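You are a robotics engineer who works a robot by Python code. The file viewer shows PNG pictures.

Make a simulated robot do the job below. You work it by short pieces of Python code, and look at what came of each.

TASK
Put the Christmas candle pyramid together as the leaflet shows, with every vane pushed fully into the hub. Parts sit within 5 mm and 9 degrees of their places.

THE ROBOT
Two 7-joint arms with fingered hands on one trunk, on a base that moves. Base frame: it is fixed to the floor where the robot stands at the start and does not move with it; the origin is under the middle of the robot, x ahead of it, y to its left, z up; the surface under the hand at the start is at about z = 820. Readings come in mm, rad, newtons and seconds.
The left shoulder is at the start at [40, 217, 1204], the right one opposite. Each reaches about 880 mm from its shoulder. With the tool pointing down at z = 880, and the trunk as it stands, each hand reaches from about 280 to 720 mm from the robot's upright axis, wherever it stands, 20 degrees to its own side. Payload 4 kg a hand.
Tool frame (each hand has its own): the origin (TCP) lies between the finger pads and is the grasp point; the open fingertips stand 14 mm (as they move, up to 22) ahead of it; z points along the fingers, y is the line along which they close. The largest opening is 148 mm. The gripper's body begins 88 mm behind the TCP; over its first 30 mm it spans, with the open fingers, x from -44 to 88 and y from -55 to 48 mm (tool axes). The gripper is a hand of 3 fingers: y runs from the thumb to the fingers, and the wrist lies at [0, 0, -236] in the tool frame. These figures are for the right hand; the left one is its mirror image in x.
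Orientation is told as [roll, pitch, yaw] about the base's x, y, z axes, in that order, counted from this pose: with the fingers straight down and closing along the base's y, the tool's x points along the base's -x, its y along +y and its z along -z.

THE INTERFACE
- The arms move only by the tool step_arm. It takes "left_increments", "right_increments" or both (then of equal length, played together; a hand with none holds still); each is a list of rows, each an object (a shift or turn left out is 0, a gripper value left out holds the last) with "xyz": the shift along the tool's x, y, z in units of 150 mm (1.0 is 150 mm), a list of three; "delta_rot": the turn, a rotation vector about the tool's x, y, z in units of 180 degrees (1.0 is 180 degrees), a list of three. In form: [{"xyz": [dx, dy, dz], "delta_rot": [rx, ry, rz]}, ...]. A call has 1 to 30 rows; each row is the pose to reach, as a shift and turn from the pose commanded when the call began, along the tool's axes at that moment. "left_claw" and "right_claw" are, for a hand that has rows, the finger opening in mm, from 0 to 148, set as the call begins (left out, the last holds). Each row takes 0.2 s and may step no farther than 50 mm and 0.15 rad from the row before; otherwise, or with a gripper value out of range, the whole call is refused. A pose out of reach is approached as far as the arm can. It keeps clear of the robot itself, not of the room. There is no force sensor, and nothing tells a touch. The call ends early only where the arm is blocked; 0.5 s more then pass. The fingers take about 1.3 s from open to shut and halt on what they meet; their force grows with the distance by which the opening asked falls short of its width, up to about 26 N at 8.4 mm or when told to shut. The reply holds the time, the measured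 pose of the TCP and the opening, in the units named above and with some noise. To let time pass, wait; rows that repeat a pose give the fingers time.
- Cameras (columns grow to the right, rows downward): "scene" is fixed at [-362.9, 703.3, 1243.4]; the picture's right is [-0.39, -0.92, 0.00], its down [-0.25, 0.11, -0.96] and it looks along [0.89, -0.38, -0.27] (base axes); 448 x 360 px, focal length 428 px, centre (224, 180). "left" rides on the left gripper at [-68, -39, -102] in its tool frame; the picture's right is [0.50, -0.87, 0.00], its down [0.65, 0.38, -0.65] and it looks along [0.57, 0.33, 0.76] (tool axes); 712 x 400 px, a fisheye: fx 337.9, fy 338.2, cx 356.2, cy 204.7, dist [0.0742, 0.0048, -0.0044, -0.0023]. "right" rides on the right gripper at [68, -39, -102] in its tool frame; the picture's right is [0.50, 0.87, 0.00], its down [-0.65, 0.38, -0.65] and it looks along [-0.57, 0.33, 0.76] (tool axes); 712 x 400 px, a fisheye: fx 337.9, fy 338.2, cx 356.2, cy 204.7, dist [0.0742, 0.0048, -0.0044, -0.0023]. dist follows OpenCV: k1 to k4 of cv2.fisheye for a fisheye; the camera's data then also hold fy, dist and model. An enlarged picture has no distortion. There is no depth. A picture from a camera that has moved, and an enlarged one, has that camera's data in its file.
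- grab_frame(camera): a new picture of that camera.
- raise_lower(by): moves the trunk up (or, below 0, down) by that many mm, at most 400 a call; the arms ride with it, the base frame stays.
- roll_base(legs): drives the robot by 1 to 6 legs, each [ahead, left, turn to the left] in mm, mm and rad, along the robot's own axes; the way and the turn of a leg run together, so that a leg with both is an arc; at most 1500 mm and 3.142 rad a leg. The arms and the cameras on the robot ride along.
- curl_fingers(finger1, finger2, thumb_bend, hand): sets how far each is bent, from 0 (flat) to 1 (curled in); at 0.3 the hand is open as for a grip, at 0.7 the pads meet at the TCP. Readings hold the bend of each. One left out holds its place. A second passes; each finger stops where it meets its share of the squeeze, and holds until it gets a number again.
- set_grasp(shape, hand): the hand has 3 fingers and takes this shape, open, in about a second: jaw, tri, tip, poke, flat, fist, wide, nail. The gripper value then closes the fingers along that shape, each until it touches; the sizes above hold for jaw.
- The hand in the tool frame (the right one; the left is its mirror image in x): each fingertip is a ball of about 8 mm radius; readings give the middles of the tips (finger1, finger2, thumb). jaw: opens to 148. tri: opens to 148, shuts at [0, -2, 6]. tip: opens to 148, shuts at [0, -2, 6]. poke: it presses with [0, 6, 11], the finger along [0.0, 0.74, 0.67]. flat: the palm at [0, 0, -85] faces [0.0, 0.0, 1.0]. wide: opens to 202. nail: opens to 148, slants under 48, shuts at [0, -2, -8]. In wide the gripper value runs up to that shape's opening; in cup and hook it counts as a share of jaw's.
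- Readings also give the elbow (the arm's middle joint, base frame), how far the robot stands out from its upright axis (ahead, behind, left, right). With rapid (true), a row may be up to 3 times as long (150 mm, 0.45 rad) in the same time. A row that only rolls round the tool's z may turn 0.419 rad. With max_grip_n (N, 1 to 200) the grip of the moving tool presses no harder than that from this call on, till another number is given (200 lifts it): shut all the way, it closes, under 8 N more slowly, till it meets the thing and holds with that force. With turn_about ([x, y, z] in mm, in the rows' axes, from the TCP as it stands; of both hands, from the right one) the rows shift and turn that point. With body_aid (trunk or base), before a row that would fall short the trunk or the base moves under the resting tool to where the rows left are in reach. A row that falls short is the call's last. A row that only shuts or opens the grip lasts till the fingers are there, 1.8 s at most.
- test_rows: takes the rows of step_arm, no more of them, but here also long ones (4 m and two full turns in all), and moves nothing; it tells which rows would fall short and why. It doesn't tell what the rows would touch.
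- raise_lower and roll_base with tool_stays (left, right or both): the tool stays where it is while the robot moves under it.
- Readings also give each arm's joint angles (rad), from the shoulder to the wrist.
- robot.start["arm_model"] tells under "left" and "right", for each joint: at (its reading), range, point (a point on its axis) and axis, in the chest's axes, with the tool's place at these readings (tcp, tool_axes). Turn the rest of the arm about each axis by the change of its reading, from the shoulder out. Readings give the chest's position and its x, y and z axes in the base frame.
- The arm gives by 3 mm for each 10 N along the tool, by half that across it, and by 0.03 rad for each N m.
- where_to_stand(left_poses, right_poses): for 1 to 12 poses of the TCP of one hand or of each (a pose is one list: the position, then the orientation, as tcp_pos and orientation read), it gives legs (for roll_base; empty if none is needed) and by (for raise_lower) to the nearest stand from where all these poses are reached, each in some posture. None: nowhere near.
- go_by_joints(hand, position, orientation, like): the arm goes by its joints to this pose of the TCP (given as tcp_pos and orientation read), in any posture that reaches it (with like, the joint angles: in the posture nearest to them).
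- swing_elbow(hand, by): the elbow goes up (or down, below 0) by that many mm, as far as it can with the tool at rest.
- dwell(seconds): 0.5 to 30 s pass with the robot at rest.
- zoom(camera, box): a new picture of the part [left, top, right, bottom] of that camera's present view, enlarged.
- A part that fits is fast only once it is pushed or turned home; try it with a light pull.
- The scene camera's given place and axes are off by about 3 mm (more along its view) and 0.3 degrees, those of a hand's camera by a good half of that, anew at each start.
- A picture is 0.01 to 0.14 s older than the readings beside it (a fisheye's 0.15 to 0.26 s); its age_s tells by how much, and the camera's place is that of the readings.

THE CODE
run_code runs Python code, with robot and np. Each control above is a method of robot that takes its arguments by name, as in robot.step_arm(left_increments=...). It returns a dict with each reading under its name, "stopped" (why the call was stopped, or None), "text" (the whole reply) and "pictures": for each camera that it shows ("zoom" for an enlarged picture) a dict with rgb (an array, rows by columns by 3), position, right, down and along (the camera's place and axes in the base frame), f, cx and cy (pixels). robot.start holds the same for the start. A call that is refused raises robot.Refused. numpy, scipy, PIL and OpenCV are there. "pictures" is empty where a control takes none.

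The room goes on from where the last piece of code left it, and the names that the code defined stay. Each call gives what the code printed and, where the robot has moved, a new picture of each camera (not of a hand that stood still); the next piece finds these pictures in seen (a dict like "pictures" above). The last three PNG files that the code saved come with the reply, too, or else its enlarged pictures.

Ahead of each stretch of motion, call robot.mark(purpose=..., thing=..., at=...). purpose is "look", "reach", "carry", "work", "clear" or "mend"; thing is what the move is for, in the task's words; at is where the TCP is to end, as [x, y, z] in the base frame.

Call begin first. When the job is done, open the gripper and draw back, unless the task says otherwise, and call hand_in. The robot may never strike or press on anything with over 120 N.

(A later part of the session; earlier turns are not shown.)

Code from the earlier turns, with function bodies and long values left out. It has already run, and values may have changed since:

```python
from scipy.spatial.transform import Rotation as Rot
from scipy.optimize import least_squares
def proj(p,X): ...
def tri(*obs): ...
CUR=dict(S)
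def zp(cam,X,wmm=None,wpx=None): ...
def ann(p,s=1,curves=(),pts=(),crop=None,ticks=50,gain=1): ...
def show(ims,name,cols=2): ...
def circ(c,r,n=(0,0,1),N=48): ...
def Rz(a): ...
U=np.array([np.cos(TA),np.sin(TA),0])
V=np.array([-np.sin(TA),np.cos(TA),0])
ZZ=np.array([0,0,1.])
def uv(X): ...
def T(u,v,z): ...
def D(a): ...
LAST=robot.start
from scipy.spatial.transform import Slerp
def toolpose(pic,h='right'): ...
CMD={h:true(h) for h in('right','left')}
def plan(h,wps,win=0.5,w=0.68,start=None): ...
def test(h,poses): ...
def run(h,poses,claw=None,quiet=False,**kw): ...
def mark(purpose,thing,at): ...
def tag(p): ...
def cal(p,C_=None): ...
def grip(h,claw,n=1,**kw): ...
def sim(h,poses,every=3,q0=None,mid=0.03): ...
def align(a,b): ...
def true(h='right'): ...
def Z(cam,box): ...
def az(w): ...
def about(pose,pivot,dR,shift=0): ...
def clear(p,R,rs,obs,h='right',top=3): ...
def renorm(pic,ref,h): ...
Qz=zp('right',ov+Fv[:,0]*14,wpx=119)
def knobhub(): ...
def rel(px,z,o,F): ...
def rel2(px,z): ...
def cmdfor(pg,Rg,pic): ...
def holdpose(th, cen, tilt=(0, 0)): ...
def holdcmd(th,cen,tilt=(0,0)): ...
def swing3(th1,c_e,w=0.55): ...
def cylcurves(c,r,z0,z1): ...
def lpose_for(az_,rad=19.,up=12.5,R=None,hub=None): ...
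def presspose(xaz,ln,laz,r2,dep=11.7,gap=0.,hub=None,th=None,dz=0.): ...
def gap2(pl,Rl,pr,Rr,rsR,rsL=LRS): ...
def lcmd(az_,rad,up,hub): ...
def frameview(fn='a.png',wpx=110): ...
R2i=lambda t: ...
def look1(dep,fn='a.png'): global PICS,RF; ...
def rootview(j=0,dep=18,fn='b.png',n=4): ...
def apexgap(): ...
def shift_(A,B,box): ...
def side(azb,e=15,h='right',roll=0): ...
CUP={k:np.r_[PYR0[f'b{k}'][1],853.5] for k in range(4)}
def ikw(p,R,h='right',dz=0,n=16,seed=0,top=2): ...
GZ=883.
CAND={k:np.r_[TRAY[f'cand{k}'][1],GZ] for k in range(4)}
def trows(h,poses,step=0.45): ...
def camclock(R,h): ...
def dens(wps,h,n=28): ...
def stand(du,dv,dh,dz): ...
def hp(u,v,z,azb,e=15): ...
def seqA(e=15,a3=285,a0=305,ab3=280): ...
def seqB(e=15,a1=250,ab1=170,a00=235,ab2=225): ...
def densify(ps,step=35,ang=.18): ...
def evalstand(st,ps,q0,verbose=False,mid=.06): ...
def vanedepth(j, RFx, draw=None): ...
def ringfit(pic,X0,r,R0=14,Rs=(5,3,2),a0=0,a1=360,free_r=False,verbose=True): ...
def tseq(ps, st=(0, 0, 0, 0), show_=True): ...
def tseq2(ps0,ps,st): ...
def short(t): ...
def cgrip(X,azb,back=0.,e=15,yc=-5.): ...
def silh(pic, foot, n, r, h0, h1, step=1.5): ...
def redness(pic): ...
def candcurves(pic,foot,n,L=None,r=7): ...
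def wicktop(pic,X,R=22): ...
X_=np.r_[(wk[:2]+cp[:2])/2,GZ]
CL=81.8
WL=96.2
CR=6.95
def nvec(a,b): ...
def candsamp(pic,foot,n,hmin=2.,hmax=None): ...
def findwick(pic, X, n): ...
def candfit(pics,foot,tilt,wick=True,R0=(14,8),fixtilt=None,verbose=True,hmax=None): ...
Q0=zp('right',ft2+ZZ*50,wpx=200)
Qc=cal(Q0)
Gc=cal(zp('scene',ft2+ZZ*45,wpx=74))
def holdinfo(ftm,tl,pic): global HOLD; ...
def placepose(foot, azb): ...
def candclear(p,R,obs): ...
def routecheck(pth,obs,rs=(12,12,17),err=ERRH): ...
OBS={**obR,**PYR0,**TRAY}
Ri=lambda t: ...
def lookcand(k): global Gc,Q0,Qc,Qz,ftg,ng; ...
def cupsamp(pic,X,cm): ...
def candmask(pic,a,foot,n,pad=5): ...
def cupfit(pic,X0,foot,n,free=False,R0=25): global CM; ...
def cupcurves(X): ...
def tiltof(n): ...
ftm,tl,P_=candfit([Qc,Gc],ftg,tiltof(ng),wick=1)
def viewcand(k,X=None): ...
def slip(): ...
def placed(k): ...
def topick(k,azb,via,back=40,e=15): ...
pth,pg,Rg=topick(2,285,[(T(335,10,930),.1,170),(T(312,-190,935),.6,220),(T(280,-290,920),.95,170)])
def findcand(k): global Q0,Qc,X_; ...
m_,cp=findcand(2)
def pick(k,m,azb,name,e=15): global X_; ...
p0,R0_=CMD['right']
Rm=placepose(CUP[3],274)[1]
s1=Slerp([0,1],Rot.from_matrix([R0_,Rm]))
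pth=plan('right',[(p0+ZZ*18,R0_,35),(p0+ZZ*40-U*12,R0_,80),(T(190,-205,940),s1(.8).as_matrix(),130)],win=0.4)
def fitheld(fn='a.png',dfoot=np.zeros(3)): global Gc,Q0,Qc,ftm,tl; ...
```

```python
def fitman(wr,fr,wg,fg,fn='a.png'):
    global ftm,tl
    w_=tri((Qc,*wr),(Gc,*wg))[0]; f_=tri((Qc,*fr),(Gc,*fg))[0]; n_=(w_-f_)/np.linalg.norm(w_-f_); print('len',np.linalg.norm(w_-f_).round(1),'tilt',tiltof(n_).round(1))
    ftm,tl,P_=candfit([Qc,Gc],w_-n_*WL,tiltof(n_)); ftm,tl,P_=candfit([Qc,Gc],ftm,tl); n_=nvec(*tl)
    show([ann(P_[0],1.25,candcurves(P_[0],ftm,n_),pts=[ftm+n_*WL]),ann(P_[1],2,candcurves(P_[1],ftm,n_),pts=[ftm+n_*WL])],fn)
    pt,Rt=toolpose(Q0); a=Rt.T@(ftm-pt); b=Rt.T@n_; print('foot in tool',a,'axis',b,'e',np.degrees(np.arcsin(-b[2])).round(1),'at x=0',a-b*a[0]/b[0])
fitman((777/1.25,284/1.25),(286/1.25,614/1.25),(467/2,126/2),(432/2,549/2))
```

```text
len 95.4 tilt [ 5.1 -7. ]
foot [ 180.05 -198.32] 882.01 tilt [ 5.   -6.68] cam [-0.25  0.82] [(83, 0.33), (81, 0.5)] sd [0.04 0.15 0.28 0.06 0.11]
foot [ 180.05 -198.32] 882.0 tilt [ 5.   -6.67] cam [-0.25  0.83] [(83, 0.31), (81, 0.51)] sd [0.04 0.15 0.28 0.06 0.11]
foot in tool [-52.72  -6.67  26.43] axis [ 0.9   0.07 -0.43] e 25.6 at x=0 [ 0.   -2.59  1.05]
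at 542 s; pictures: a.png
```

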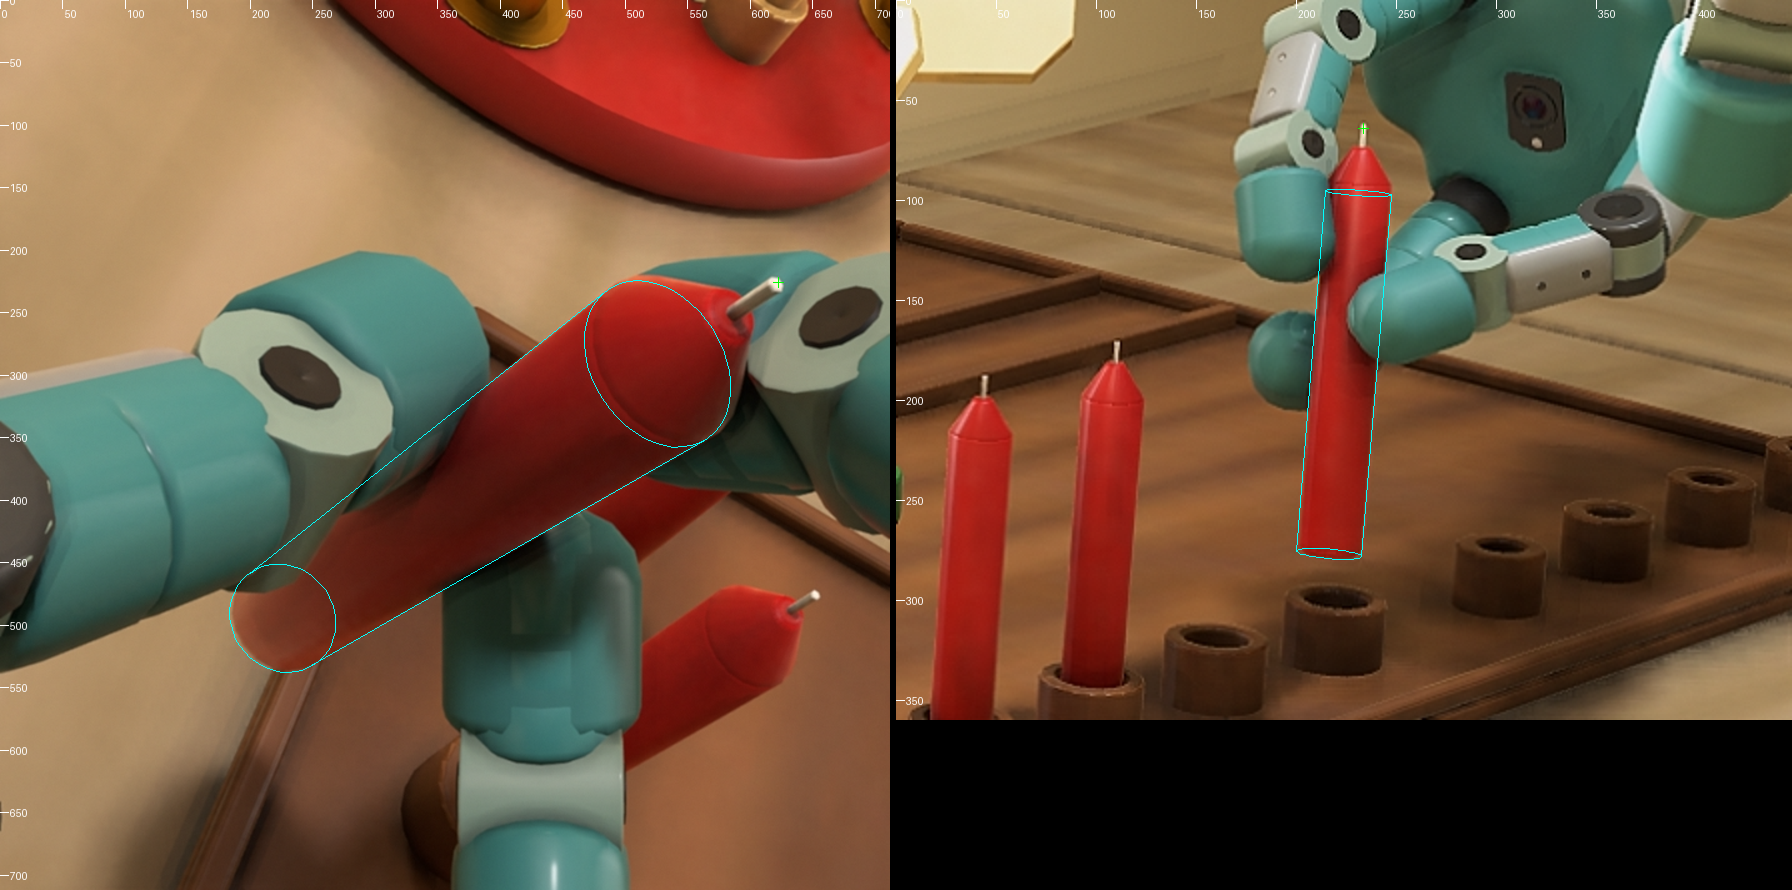

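```python
HOLD1=HOLD; holdinfo(ftm,tl,Q0)
pH,RH=placepose(CUP[3]+ZZ*9,278); print(clear(*placepose(CUP[3]-ZZ*15,278),[33]*3,OBS,top=3))
pH=pH-np.array([-1.9,-1,1.2])
pth=plan('right',[(pH+D(270)*60+ZZ*12,RH,170),(pH,RH,80)],win=0.5)
routecheck(pth,OBS); r_=test('right',pth)
if 'every row' in r_['text']:
    mark('carry','second candle to the right brass cup',pH-ZZ*24); run('right',pth); print(LAST['right_fingertips'])
    lookcand(3); Xc=cupfit(Qz,CUP[3],ftg,ng); print('model foot - cup',(uv(ftg)-uv(Xc)).round(2),(ftg-Xc)[2].round(2),'tilt',tiltof(ng).round(1))
    show([ann(Qz,1.25,candcurves(Qz,ftg,ng)+cupcurves(Xc)),ann(Gc,2.4,candcurves(Gc,ftg,ng)+cupcurves(CUP[3])[:1],pts=[ftg+ng*WL],crop=(60,0,400,360))],'a.png')
```

```text
[(9.3, 'cand0', 'body'), (11.6, 'wick0', 'body'), (11.9, 'b3', 'f2t')]
11 rows; hand [(2.3, 'cand1', 'f2m', 3), (4.4, 'cand0', 'f2m', 4), (8.1, 'wick1', 'f2m', 3), (10.2, 'wick0', 'f2m', 4)] candle (7.8, 'b3', 10)
11 rows: every row is in reach
right fingertips at the last pose, as now bent (base frame): [[469.0, 127.0, 932.0], [476.0, 117.0, 909.0], [452.0, 115.0, 919.0]]
t=546.0 right uv=[177.51  -2.24] z=921.7 err=[-0.76 -0.32  1.14] rot=[ 0.13  0.12 -0.24] w=15.7 bend=[0.7, 0.65, 0.68] q=[0.374, 1.267, -0.902, 2.241, 1.084, -0.284, 1.573] elbow=[ 214. -485.],1097.2 chest=1210.9 stopped=None
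[[10.3, 4.7, 2.1], [-15.9, 9.7, 4.5], [0.1, -9.2, 3.7]]
cup shift [0.54 0.89] [(45, 0.5), (19, 0.7), (20, 0.3), (5, 1.4)] {}
model foot - cup [0.25 0.08] 8.86 tilt [ 0.1 -0.2]
at 546 s; pictures: scene, right, a.png
```

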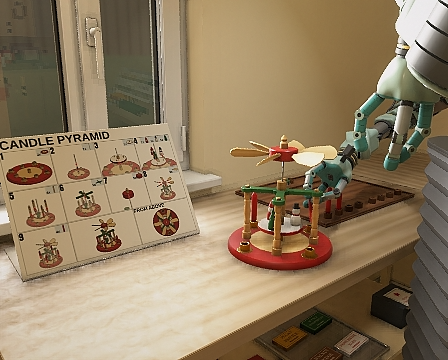

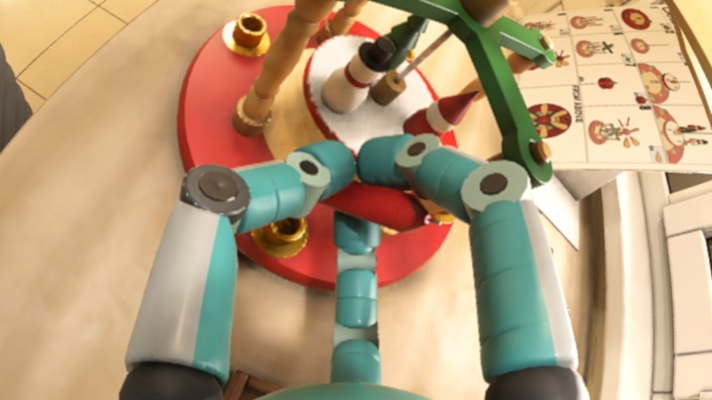

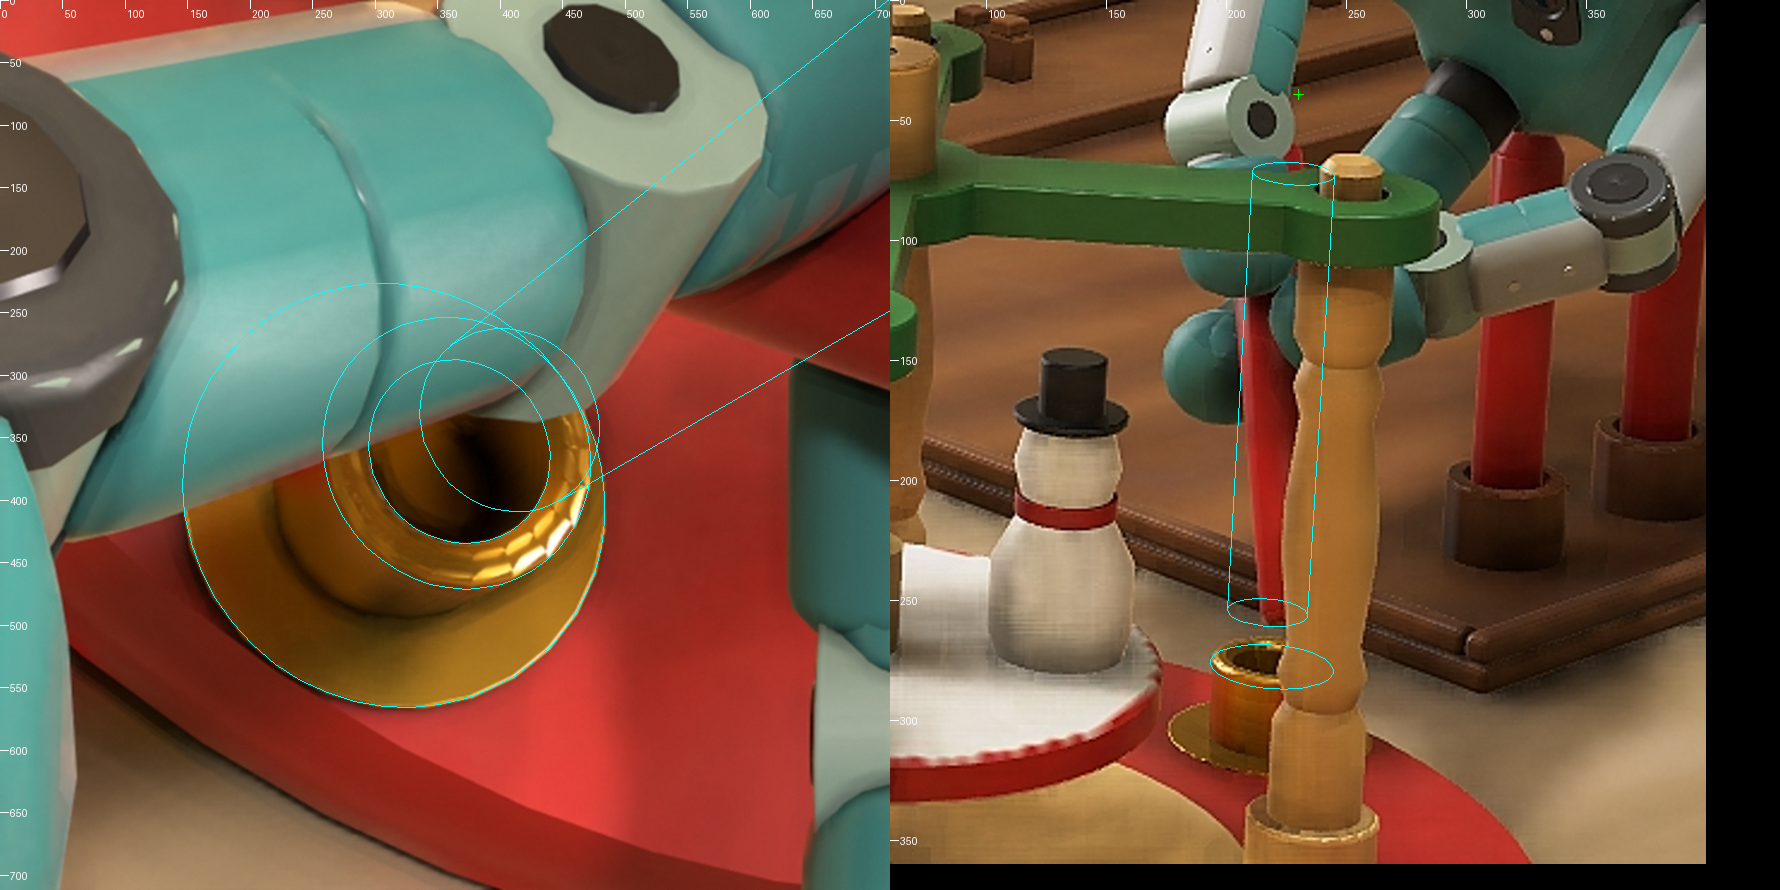

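```python
true('right'); true('left')
Q0=Z('right',[250,90,470,310]); Qc=cal(Q0); Gc=cal(zp('scene',CUP[3]+ZZ*50,wpx=78)); Lc_=cal(zp('left',CUP[3]+ZZ*50,wpx=130))
show([ann(Qc,1.25),ann(Lc_,1.25)],'a.png'); ann(Gc,2.4).save('b.png')
```

```text
at 546 s; pictures: a.png, b.png
```

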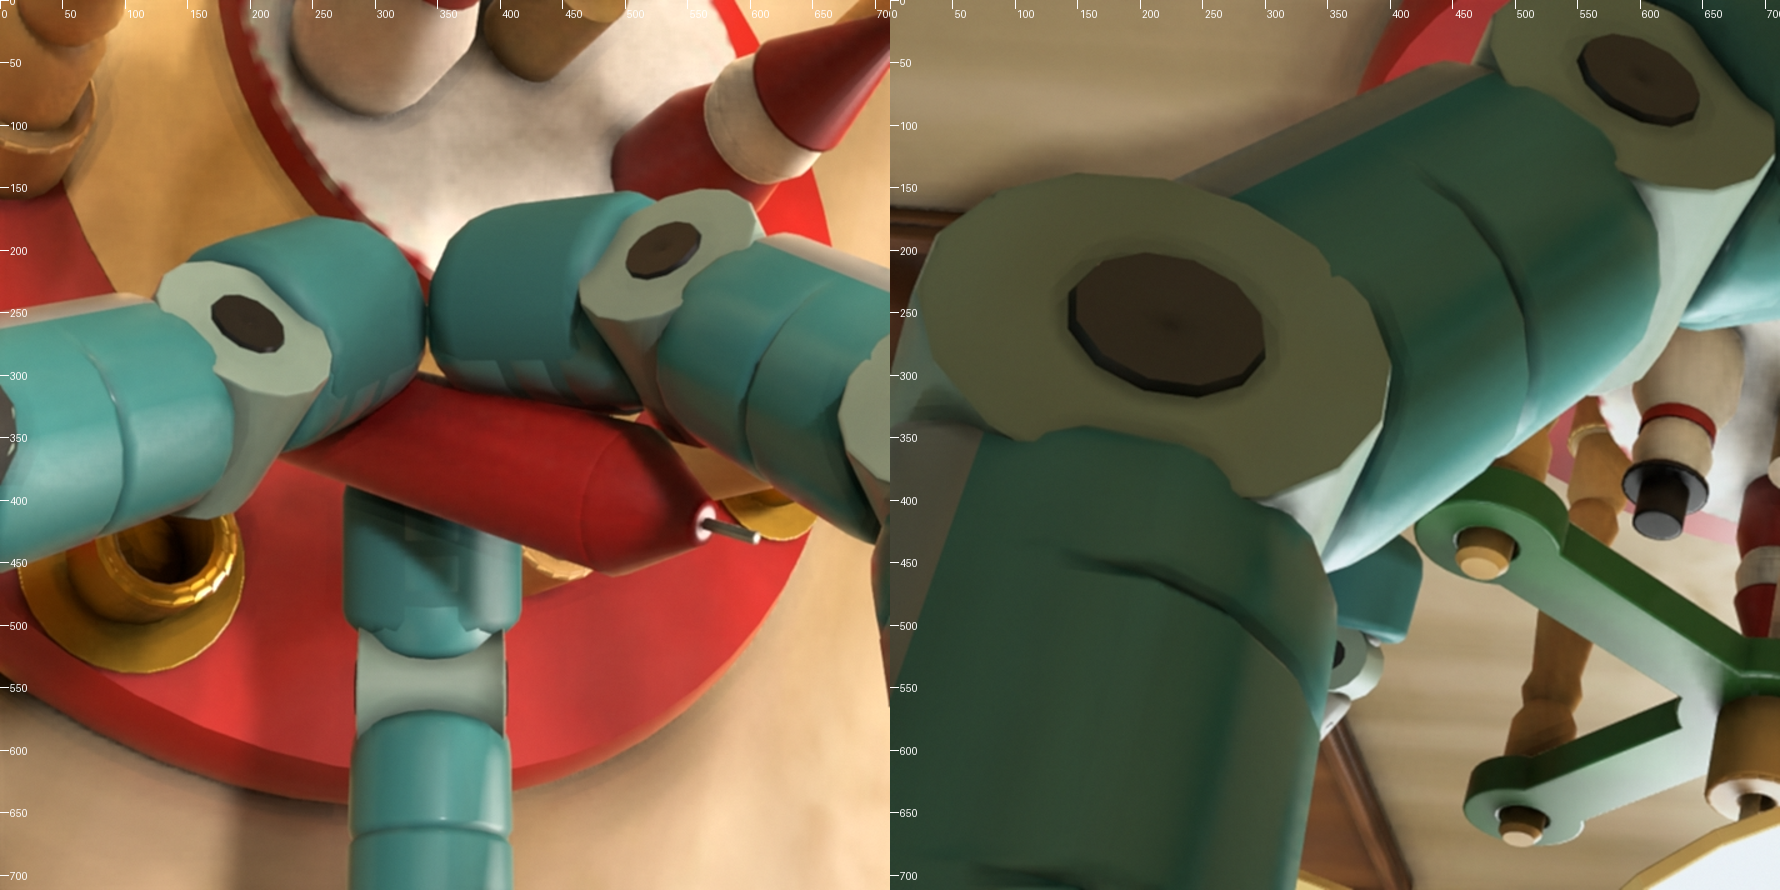

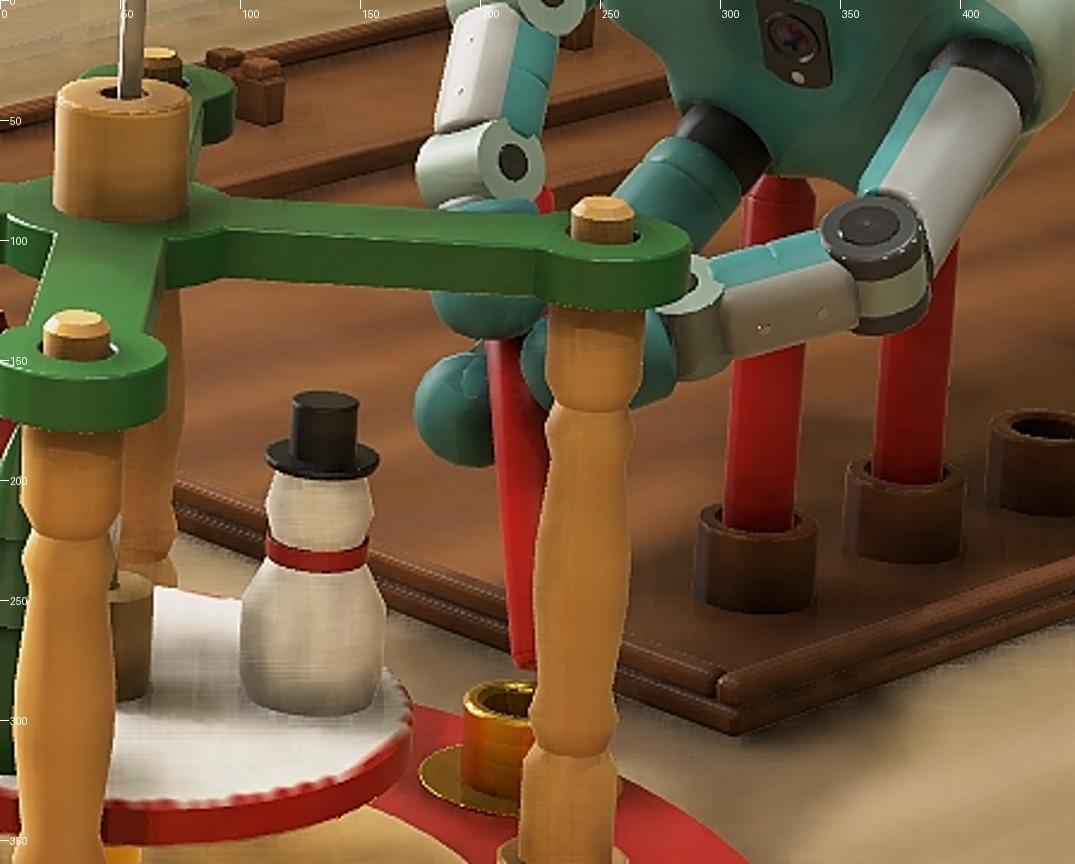

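```python
def manfit(obs,f0,t0,wick=None):
    # obs: (pic,kind,u,v): 's' on a side outline, 'r' on the shoulder ring, 'f' on the foot ring, 'w' wick top
    def res(x):
        f=x[:3]; n=nvec(*x[3:5]); r=[]
        for pic,kd,u_,v_ in obs:
            w=2 if tag(pic)=='scene' else 1
            if kd=='w': r+=list(w*(proj(pic,f+n*(WL-.3))[0]-[u_,v_]))
            elif kd=='s':
                P3,_=silh(pic,f,n,CR,0,CL,CL); a=proj(pic,P3); ds=[np.cross(a[i+1]-a[i],np.array([u_,v_])-a[i])/np.linalg.norm(a[i+1]-a[i]) for i in (0,2)]; r.append(w*min(ds,key=abs))
            else:
                a=proj(pic,circ(f+n*(CL if kd=='r' else .5),CR-(.3 if kd=='f' else 0),n,N=720)); r.append(w*np.linalg.norm(a-[u_,v_],axis=1).min())
        return r
    s=least_squares(res,np.r_[f0,t0],loss='soft_l1',diff_step=None,x_scale=1.); print('foot',uv(s.x[:3]).round(1),s.x[2].round(1),'tilt',s.x[3:].round(1),'res',s.fun.round(1)); return s.x[:3],s.x[3:]
k_=1.25; g_=2.4
ob_=[(Qc,'w',757/k_,538/k_),(Qc,'s',285/k_,461/k_),(Qc,'s',575/k_,567/k_),(Qc,'s',440/k_,383/k_),(Qc,'s',610/k_,417/k_),(Qc,'r',581/k_,505/k_),(Gc,'s',488/g_,350/g_),(Gc,'s',510/g_,640/g_),(Gc,'f',526/g_,668/g_)]
ftm,tl=manfit(ob_,CUP[3]+ZZ*14+V*18-U*12,np.array([12.,-20]))
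n_=nvec(*tl); show([ann(Qc,1.25,candcurves(Qc,ftm,n_),pts=[ftm+n_*WL]),ann(Gc,2.4,candcurves(Gc,ftm,n_),pts=[ftm+n_*WL],crop=(60,0,400,360))],'a.png')
pt,Rt=toolpose(Q0); a=Rt.T@(ftm-pt); b=Rt.T@n_; print('foot in tool',a,'axis',b,'e',np.degrees(np.arcsin(-b[2])).round(1),'at x=0',a-b*a[0]/b[0])
for t_ in np.array(LAST['right_fingertips']): d=t_-a; print('tip along',(d@b).round(1),'off',(d-b*(d@b)).round(1),np.linalg.norm(d-b*(d@b)).round(1))
```

```text
foot [167.4  16. ] 866.5 tilt [ 19.6 -20.1] res [  0.4   0.3  -0.6   1.9   0.7  -1.4   3.3  28.8 -12.9   3.5]
foot in tool [-40.96 -10.35  40.79] axis [ 0.63  0.32 -0.71] e 45.5 at x=0 [ 0.   10.49 -5.91]
tip along 64.4 off [11.  -5.4  7.2] 14.2
tip along 47.9 off [-4.9  4.8 -2.1] 7.2
tip along 52.5 off [  8.3 -15.5   0.3] 17.6
at 546 s; pictures: a.png
```

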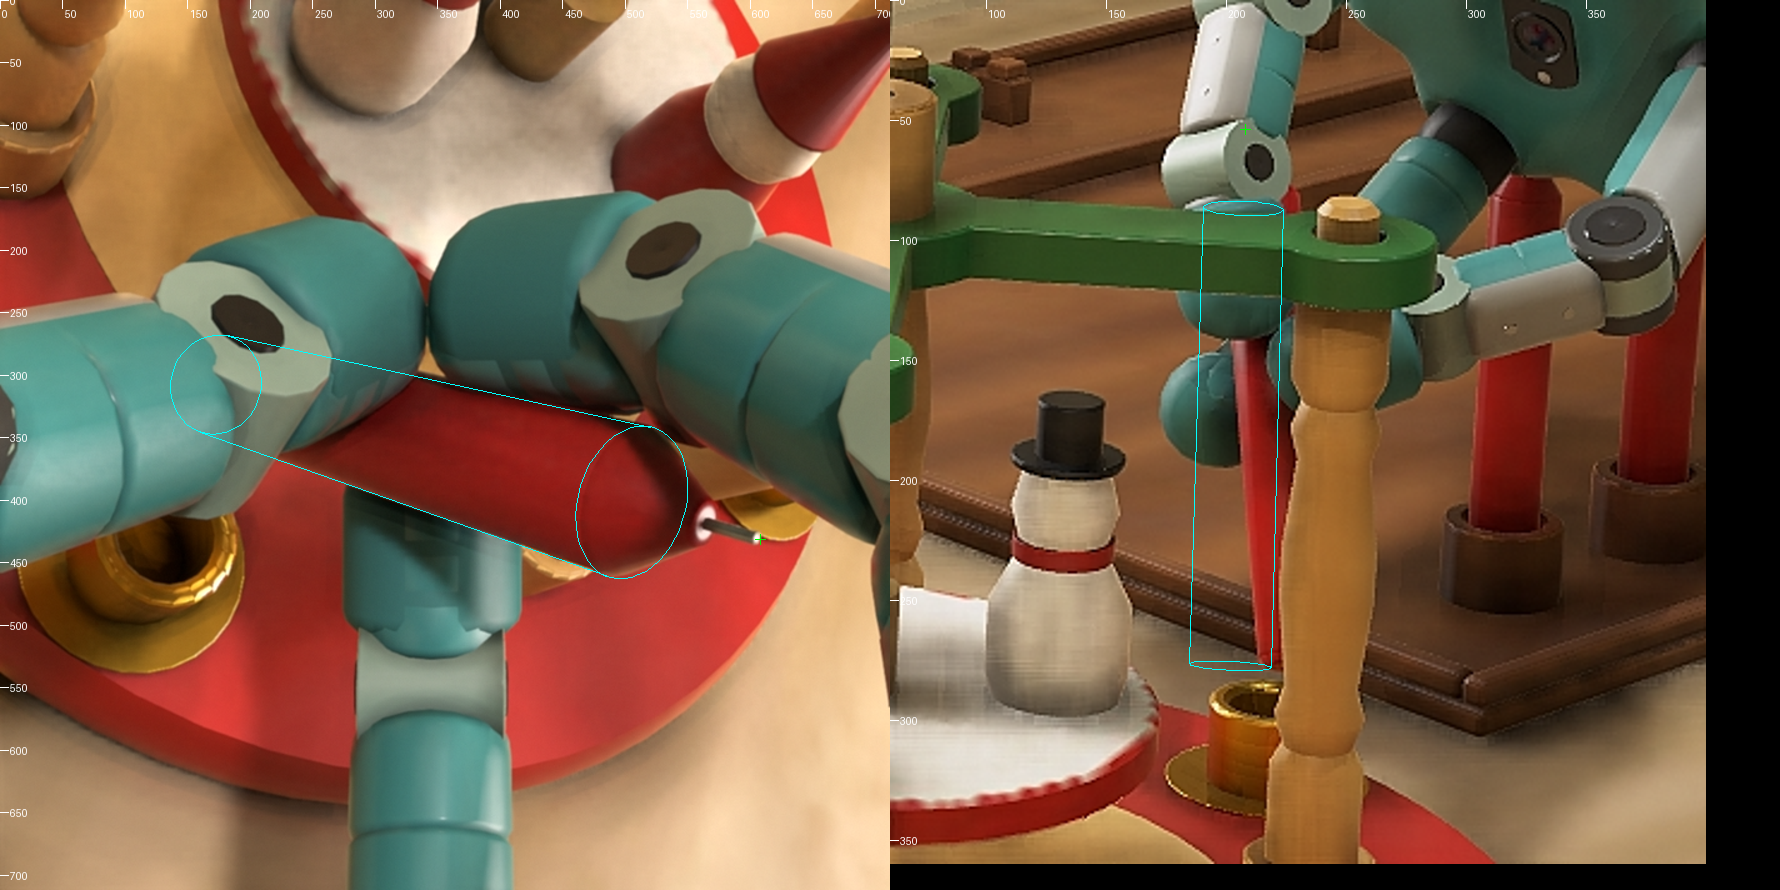

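```python
def manfit(obs,f0,t0):
    def res(x):
        f=x[:3]; n=nvec(*x[3:5]); r=[]
        for pic,kd,u_,v_ in obs:
            w=2 if tag(pic)=='scene' else 1
            if kd=='w': r+=list(w*(proj(pic,f+n*(WL-.3))[0]-[u_,v_]))
            elif kd[0]=='s':
                P3,_=silh(pic,f,n,CR,0,CL,CL); a=proj(pic,P3); ds=[np.cross(a[i+1]-a[i],np.array([u_,v_])-a[i])/np.linalg.norm(a[i+1]-a[i]) for i in (0,2)]
                r.append(w*(min(ds,key=abs) if kd=='s' else ds[int((a[0,0]>a[2,0])==(kd=='sl'))]))
            elif kd=='b':   # lowest point of the foot
                a=proj(pic,circ(f,CR-.7,n,N=360)); r.append(w*(a[:,1].max()-v_))
            else:
                a=proj(pic,circ(f+n*(CL if kd=='r' else .5),CR-(.3 if kd=='f' else 0),n,N=720)); r.append(w*np.linalg.norm(a-[u_,v_],axis=1).min())
        return r
    s=least_squares(res,np.r_[f0,t0],loss='soft_l1',x_scale=1.); print('foot',uv(s.x[:3]).round(1),s.x[2].round(1),'tilt',s.x[3:].round(1),'res',s.fun.round(1)); return s.x[:3],s.x[3:]
ob_=ob_[:6]+[(Gc,'sl',488/g_,350/g_),(Gc,'sl',510/g_,640/g_),(Gc,'f',527/g_,668/g_)]
ftm,tl=manfit(ob_,T(157,10,866),np.array([22.,-17]))
n_=nvec(*tl); show([ann(Qc,1.25,candcurves(Qc,ftm,n_),pts=[ftm+n_*WL]),ann(Gc,2.4,candcurves(Gc,ftm,n_),pts=[ftm+n_*WL],crop=(60,0,400,360))],'a.png')
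a=Rt.T@(ftm-pt); b=Rt.T@n_; print('foot in tool',a,'axis',b,'e',np.degrees(np.arcsin(-b[2])).round(1),'at x=0',a-b*a[0]/b[0])
for t_ in np.array(LAST['right_fingertips']): d=t_-a; print('tip along',(d@b).round(1),'off',(d-b*(d@b)).round(1),np.linalg.norm(d-b*(d@b)).round(1))
```

```text
foot [156.2  10.9] 869.2 tilt [ 27.1 -17.5] res [ 0.5  0.9 -3.8  0.7  4.4 -0.1  7.5  7.1 -0.2  0.5]
foot in tool [-39.14 -22.05  36.51] axis [ 0.6   0.44 -0.66] e 41.5 at x=0 [ 0.    6.88 -6.59]
tip along 64.5 off [10.6 -1.9  8.3] 13.6
tip along 49.3 off [-6.5  9.8  0.7] 11.8
tip along 51.1 off [ 8.5 -9.9  1.1] 13.1
at 546 s; pictures: a.png
```

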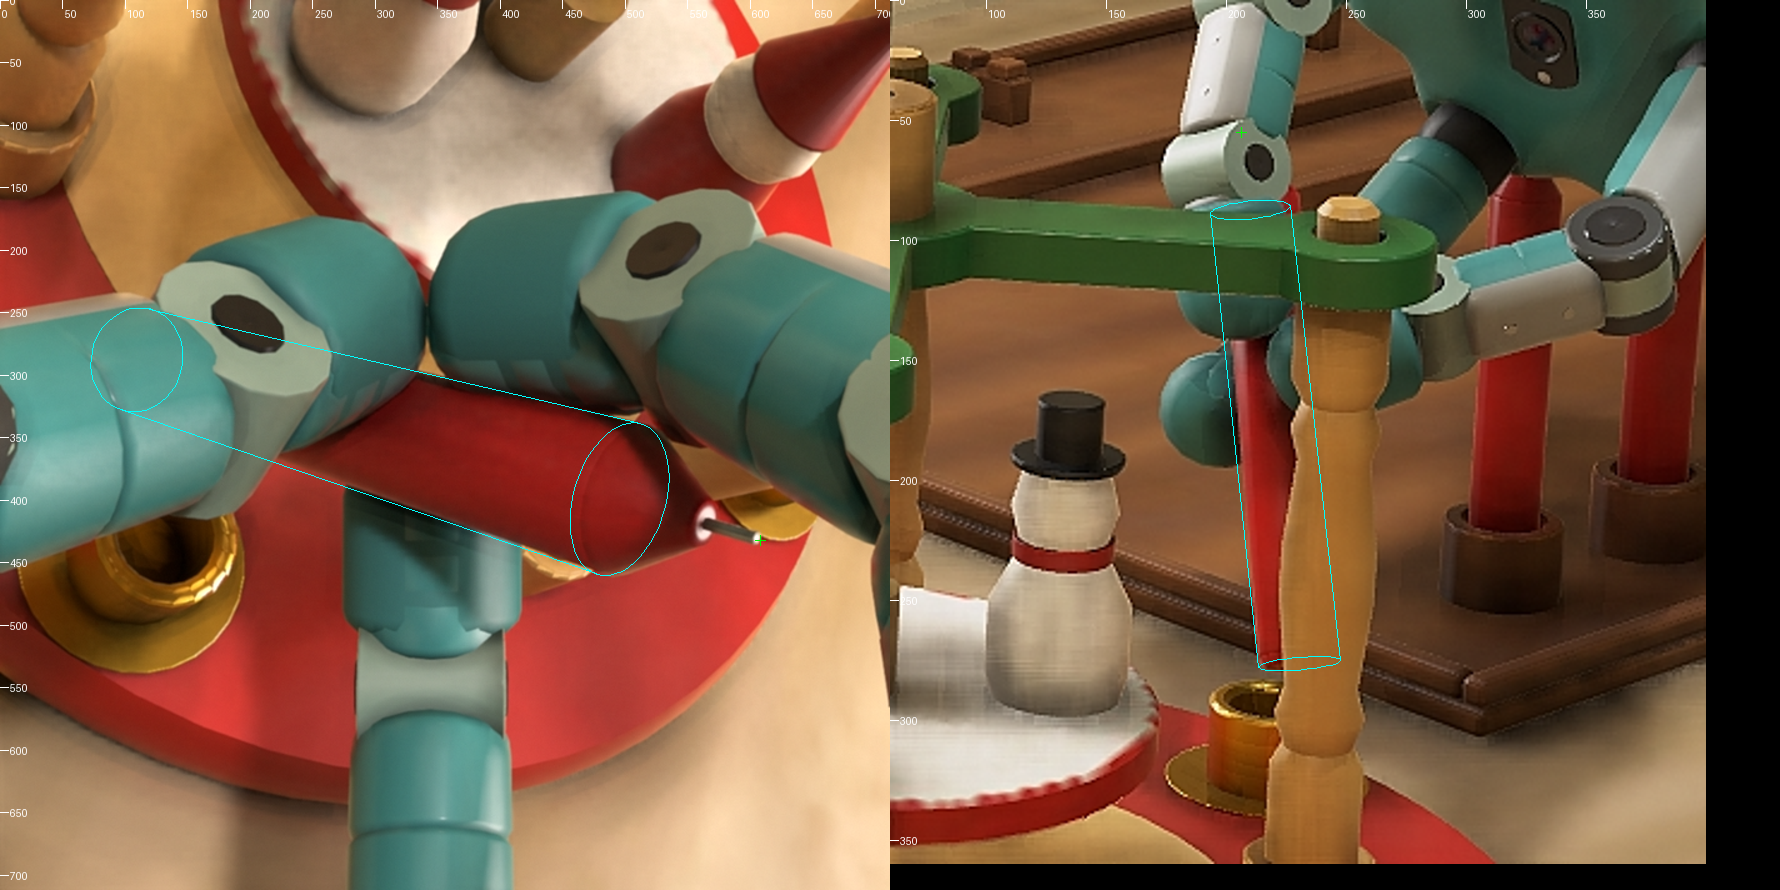

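```python
holdinfo(ftm,tl,Q0)
p0,R0_=CMD['right']; pt,Rt=toolpose(Q0); dR=align(nvec(*tl),ZZ); print('azb after',az(-(dR@Rt)[:,2]))
tg=CUP[3]+D(44)*8+D(270)*3+ZZ*15; piv=ftm+(p0-pt)
w=[]
for f in (.33,.66,1.):
    dRf=Rot.from_rotvec(Rot.from_matrix(dR).as_rotvec()*f).as_matrix(); w.append((*about((p0,R0_),piv,dRf,(tg-ftm)*f+ZZ*4*np.sin(np.pi*f)),40,.35))
pth=plan('right',w,win=0.4); routecheck(pth,OBS,rs=(11,18,9),err=pt-p0); test('right',pth); sim('right',pth,every=3)
pe,Re=pth[-1]; print('seated',clear(pe+(pt-p0)+CUP[3]-ZZ*15-tg,Re,[33]*3,OBS,top=4))
```

```text
azb after 259.5698324346312
10 rows; hand [(24.2, 'cand0', 'body', 0), (25.5, 'wick0', 'body', 0), (35.5, 'V3', 'cam', 7), (39.6, 'post0', 'f2t', 9)] candle (13.0, 'b3', 9)
10 rows: every row is in reach
right fingertips at the last pose, as now bent (base frame): [[459.0, 129.0, 933.0], [480.0, 121.0, 919.0], [455.0, 119.0, 920.0]]
0 [178.  -2.] 921.0 [ 0.41  1.26 -0.93  2.22  1.12 -0.31  1.55] e 0.0 elb [ 216. -482.] 1094.0 wr [ 206. -211.] 1026.0
3 [178.  -0.] 927.0 [ 0.4   1.22 -0.82  2.32  0.97 -0.62  1.76] e 0.0 elb [ 216. -475.] 1084.0 wr [ 187. -198.] 1054.0
6 [176.   2.] 928.0 [ 0.46  1.15 -0.83  2.41  0.93 -0.96  1.88] e 0.0 elb [ 221. -455.] 1069.0 wr [ 162. -182.] 1075.0
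9 [175.   3.] 925.0 [ 0.51  1.09 -0.86  2.46  0.92 -1.2   1.94] e 0.0 elb [ 224. -436.] 1056.0 wr [ 144. -169.] 1082.0
seated [(23.3, 'b3', 'f2t'), (33.9, 'post3', 'f1d'), (34.6, 'xarm40', 'f1m'), (38.2, 'snow', 'f1t')]
at 546 s; pictures: scene
```

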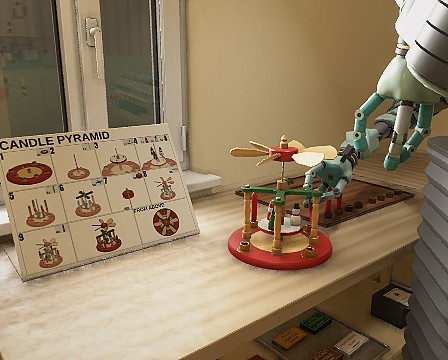

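```python
dR=Rz(18)@align(nvec(*tl),ZZ); w=[]
for f in (.33,.66,1.):
    dRf=Rot.from_rotvec(Rot.from_matrix(dR).as_rotvec()*f).as_matrix(); w.append((*about((p0,R0_),piv,dRf,(tg-ftm)*f+ZZ*4*np.sin(np.pi*f)),40,.38))
pth=plan('right',w,win=0.4); routecheck(pth,OBS,rs=(11,18,9),err=pt-p0); r_=test('right',pth); sim('right',pth,every=30)
pe,Re=pth[-1]; print('seated',clear(pe+(pt-p0)+CUP[3]-ZZ*15-tg,Re,[33]*3,OBS,top=4))
assert 'every row' in r_['text']
mark('mend','second candle, turned in the fingers, upright again',pe); run('right',pth); print(LAST['right_fingertips'])
lookcand(3); Q0=Z('right',[250,90,470,310]); Qc=cal(Q0)
show([ann(Qc,1.25,candcurves(Qc,ftg,ng)+cupcurves(CUP[3]),pts=[ftg+ng*WL]),ann(Gc,2.4,candcurves(Gc,ftg,ng)+cupcurves(CUP[3])[:1],pts=[ftg+ng*WL],crop=(60,0,400,360))],'a.png')
```

```text
11 rows; hand [(23.8, 'cand0', 'body', 0), (25.0, 'wick0', 'body', 0), (33.8, 'V4', 'body', 10), (37.2, 'post0', 'f2d', 10)] candle (13.0, 'b3', 10)
11 rows: every row is in reach
right fingertips at the last pose, as now bent (base frame): [[456.0, 126.0, 933.0], [479.0, 124.0, 919.0], [455.0, 116.0, 920.0]]
0 [178.  -2.] 921.0 [ 0.43  1.26 -0.96  2.22  1.15 -0.29  1.5 ] e 0.0 elb [ 217. -481.] 1097.0 wr [ 208. -212.] 1025.0
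10 [175.   2.] 925.0 [ 0.71  1.21 -1.05  2.3   1.24 -0.81  1.32] e 0.0 elb [ 239. -448.] 1105.0 wr [ 198. -172.] 1082.0
seated [(23.3, 'b3', 'f2t'), (27.6, 'post3', 'f1t'), (33.1, 'xarm40', 'f1m'), (35.0, 'post0', 'f2t')]
t=548.6 right uv=[172.48   1.44] z=927.0 err=[-2.13 -0.78  1.96] rot=[ 0.27  0.46 -0.32] w=14.5 bend=[0.71, 0.65, 0.68] q=[0.689, 1.218, -1.033, 2.334, 1.22, -0.817, 1.356] elbow=[ 239. -453.],1105.0 chest=1210.9 stopped=None
[[7.4, 4.6, 2.1], [-15.2, 9.7, 4.9], [0.1, -8.7, 5.2]]
at 549 s; pictures: scene, right, a.png
```

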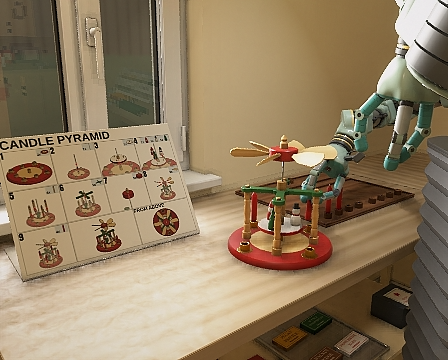

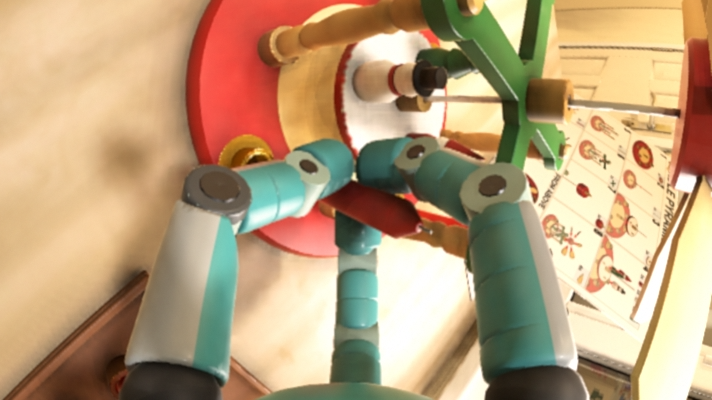

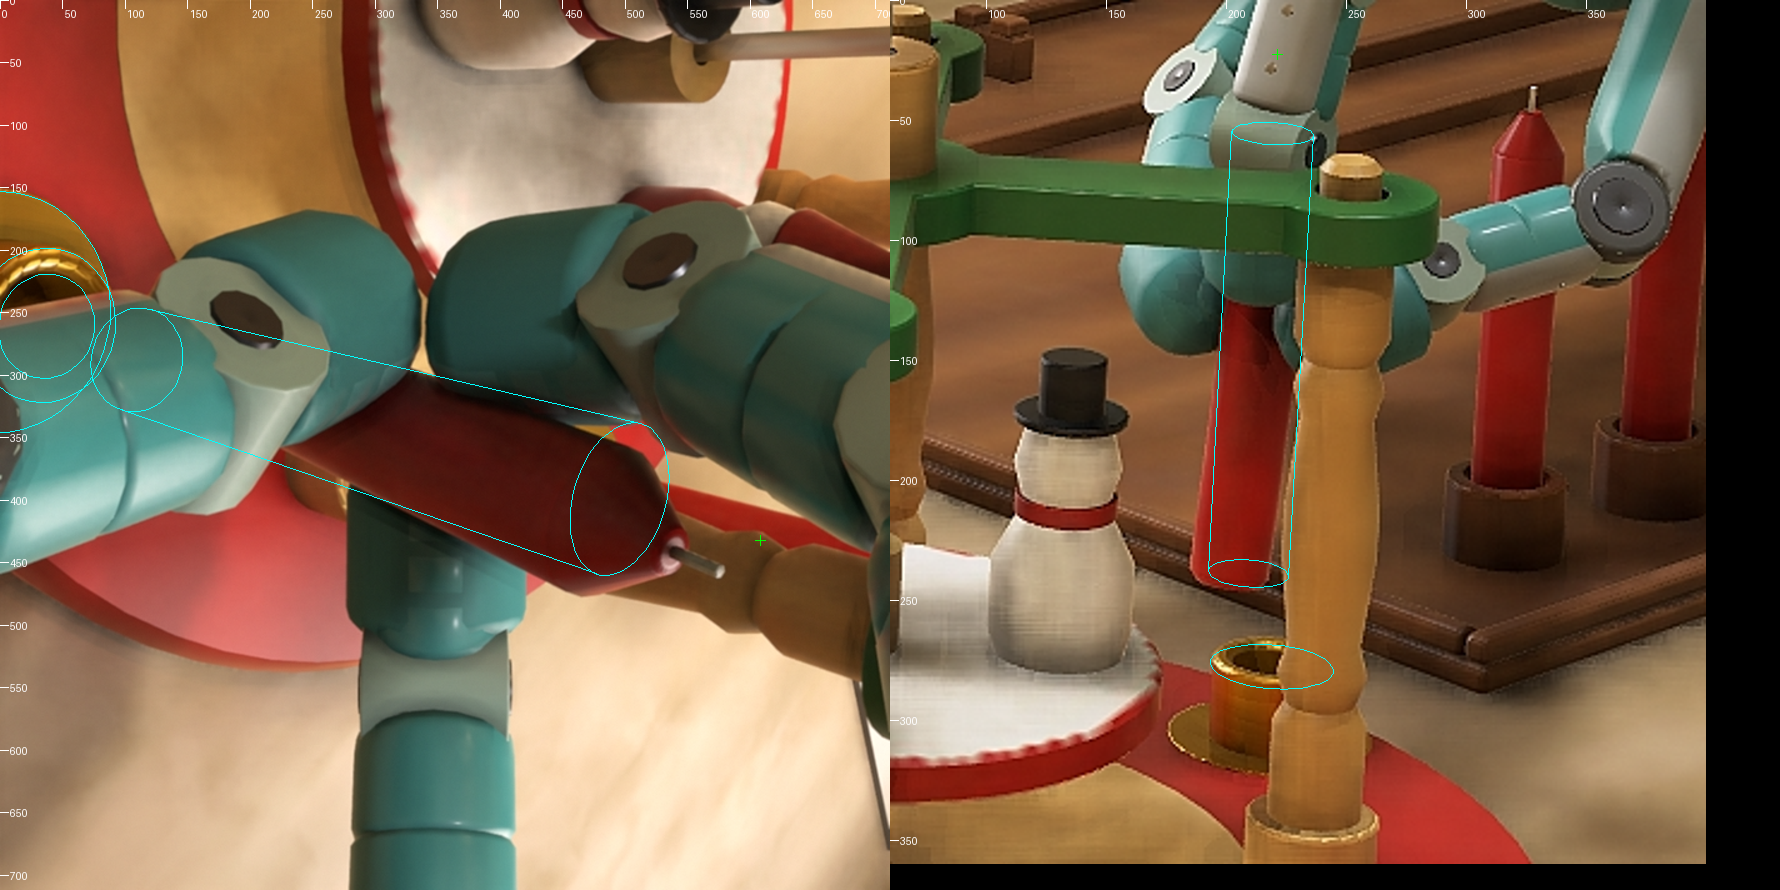

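```python
sg=lambda x,y:((x-890)/2.4+60,y/2.4)
ob_=[(Qc,'w',719/k_,571/k_),(Qc,'s',290/k_,455/k_),(Qc,'s',555/k_,588/k_),(Qc,'s',430/k_,378/k_),(Qc,'s',605/k_,443/k_),(Gc,'sl',*sg(1220,350)),(Gc,'sl',*sg(1192,555)),(Gc,'sr',*sg(1272,565)),(Gc,'sr',*sg(1291,410)),(Gc,'b',*sg(1235,591))]
ftm,tl=manfit(ob_,ftg+D(100)*5,np.array([-2.,-6]))
f2_,t2_,P_=candfit([Qc,Gc],ftm,tl,wick=1); n_=nvec(*t2_)
show([ann(Qc,1.25,candcurves(Qc,f2_,n_)+cupcurves(CUP[3]),pts=[f2_+n_*WL],gain=1.6),ann(P_[1],2.4,candcurves(P_[1],f2_,n_)+cupcurves(CUP[3])[:1],pts=[f2_+n_*WL],crop=(60,0,400,360))],'a.png')
pt,Rt=toolpose(Q0); a=Rt.T@(f2_-pt); b=Rt.T@n_; print('foot in tool',a,'axis',b,'e',np.degrees(np.arcsin(-b[2])).round(1))
for t_ in np.array(LAST['right_fingertips']): d=t_-a; print('tip along',(d@b).round(1),'off',(d-b*(d@b)).round(1),np.linalg.norm(d-b*(d@b)).round(1))
```

```text
foot [177.8   5.5] 869.0 tilt [ 0.1 -6.1] res [-0.3  1.  -1.   0.1  0.5  2.5  1.3 -0.4  0.3 -0.5 -0. ]
foot [177.4    5.75] 869.46 tilt [ 0.18 -6.36] cam [ 0.55 -0.36] [(44, 0.28), (86, 0.74)] sd [0.13 0.19 0.26 0.12 0.12]
foot in tool [-36.1  -19.61  40.34] axis [ 0.55  0.39 -0.74] e 47.8
tip along 61.6 off [9.7 0.3 7.4] 12.1
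tip along 49.1 off [-6.1 10.3  0.9] 12.0
tip along 50.1 off [ 8.7 -8.5  2. ] 12.3
at 549 s; pictures: a.png
```

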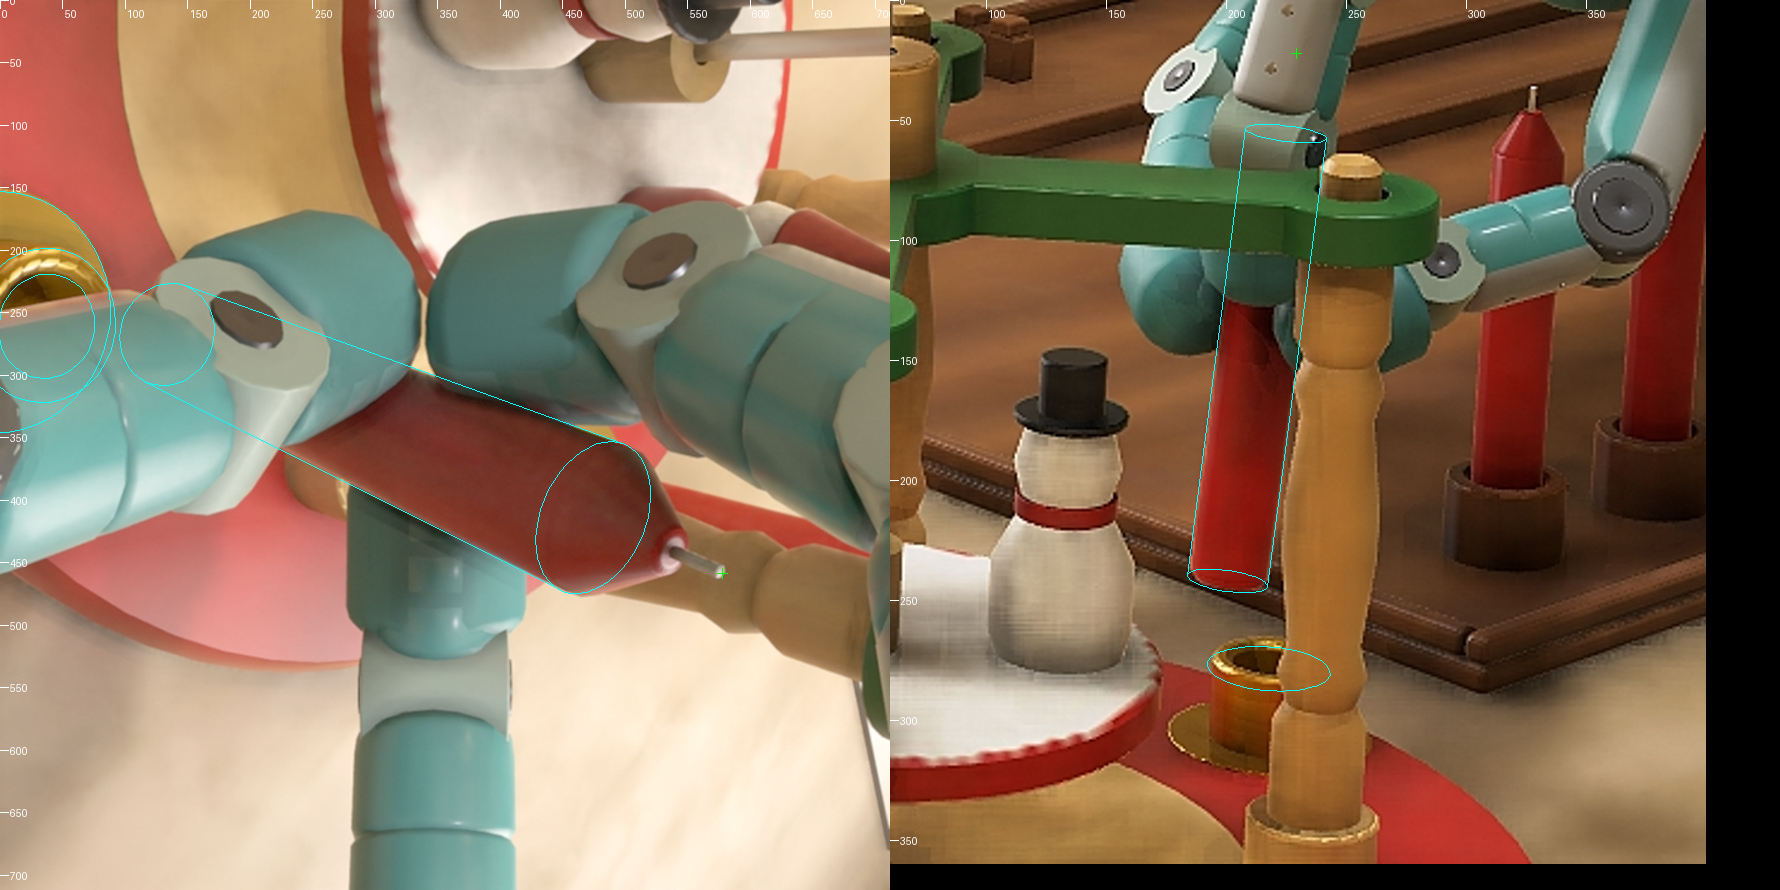

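```python
ftm,tl=(ftm+f2_)/2,(tl+t2_)/2; holdinfo(ftm,tl,Q0)
Qz=cal(renorm(zp('right',CUP[3],wpx=119),Q0,'right')); Xc=cupfit(Qz,CUP[3],ftm,nvec(*tl),R0=14)
ann(Qz,1.25,cupcurves(Xc)).save('b.png')
def alignto(Xc,gap,v=15):
    p0,R0_=CMD['right']; pt,Rt=toolpose(Q0); dR=align(nvec(*tl),ZZ); p1,R1=about((p0,R0_),ftm+(p0-pt),dR,Xc+ZZ*gap-ftm); d=p1-p0
    return plan('right',[(p1-ZZ*d[2]*.6,R1,v,.2),(p1,R1,v)],win=0.3),pt-p0
pth,e_=alignto(Xc,4); routecheck(pth,OBS,rs=(9,18,9),err=e_); test('right',pth)
```

```text
cup shift [-0.39 -0.02] [(41, 0.6), (18, 0.4), (13, 0.8), (5, 1.3)] {}
7 rows; hand [(30.1, 'V4', 'body', 3), (37.7, 'xarm40', 'f1m', 3), (38.3, 'post0', 'f2d', 0), (38.5, 'post3', 'f1d', 4)] candle (2.0, 'b3', 6)
7 rows: every row is in reach
right fingertips at the last pose, as now bent (base frame): [[453.0, 123.0, 920.0], [474.0, 121.0, 907.0], [451.0, 113.0, 908.0]]
at 549 s; pictures: scene, b.png
```

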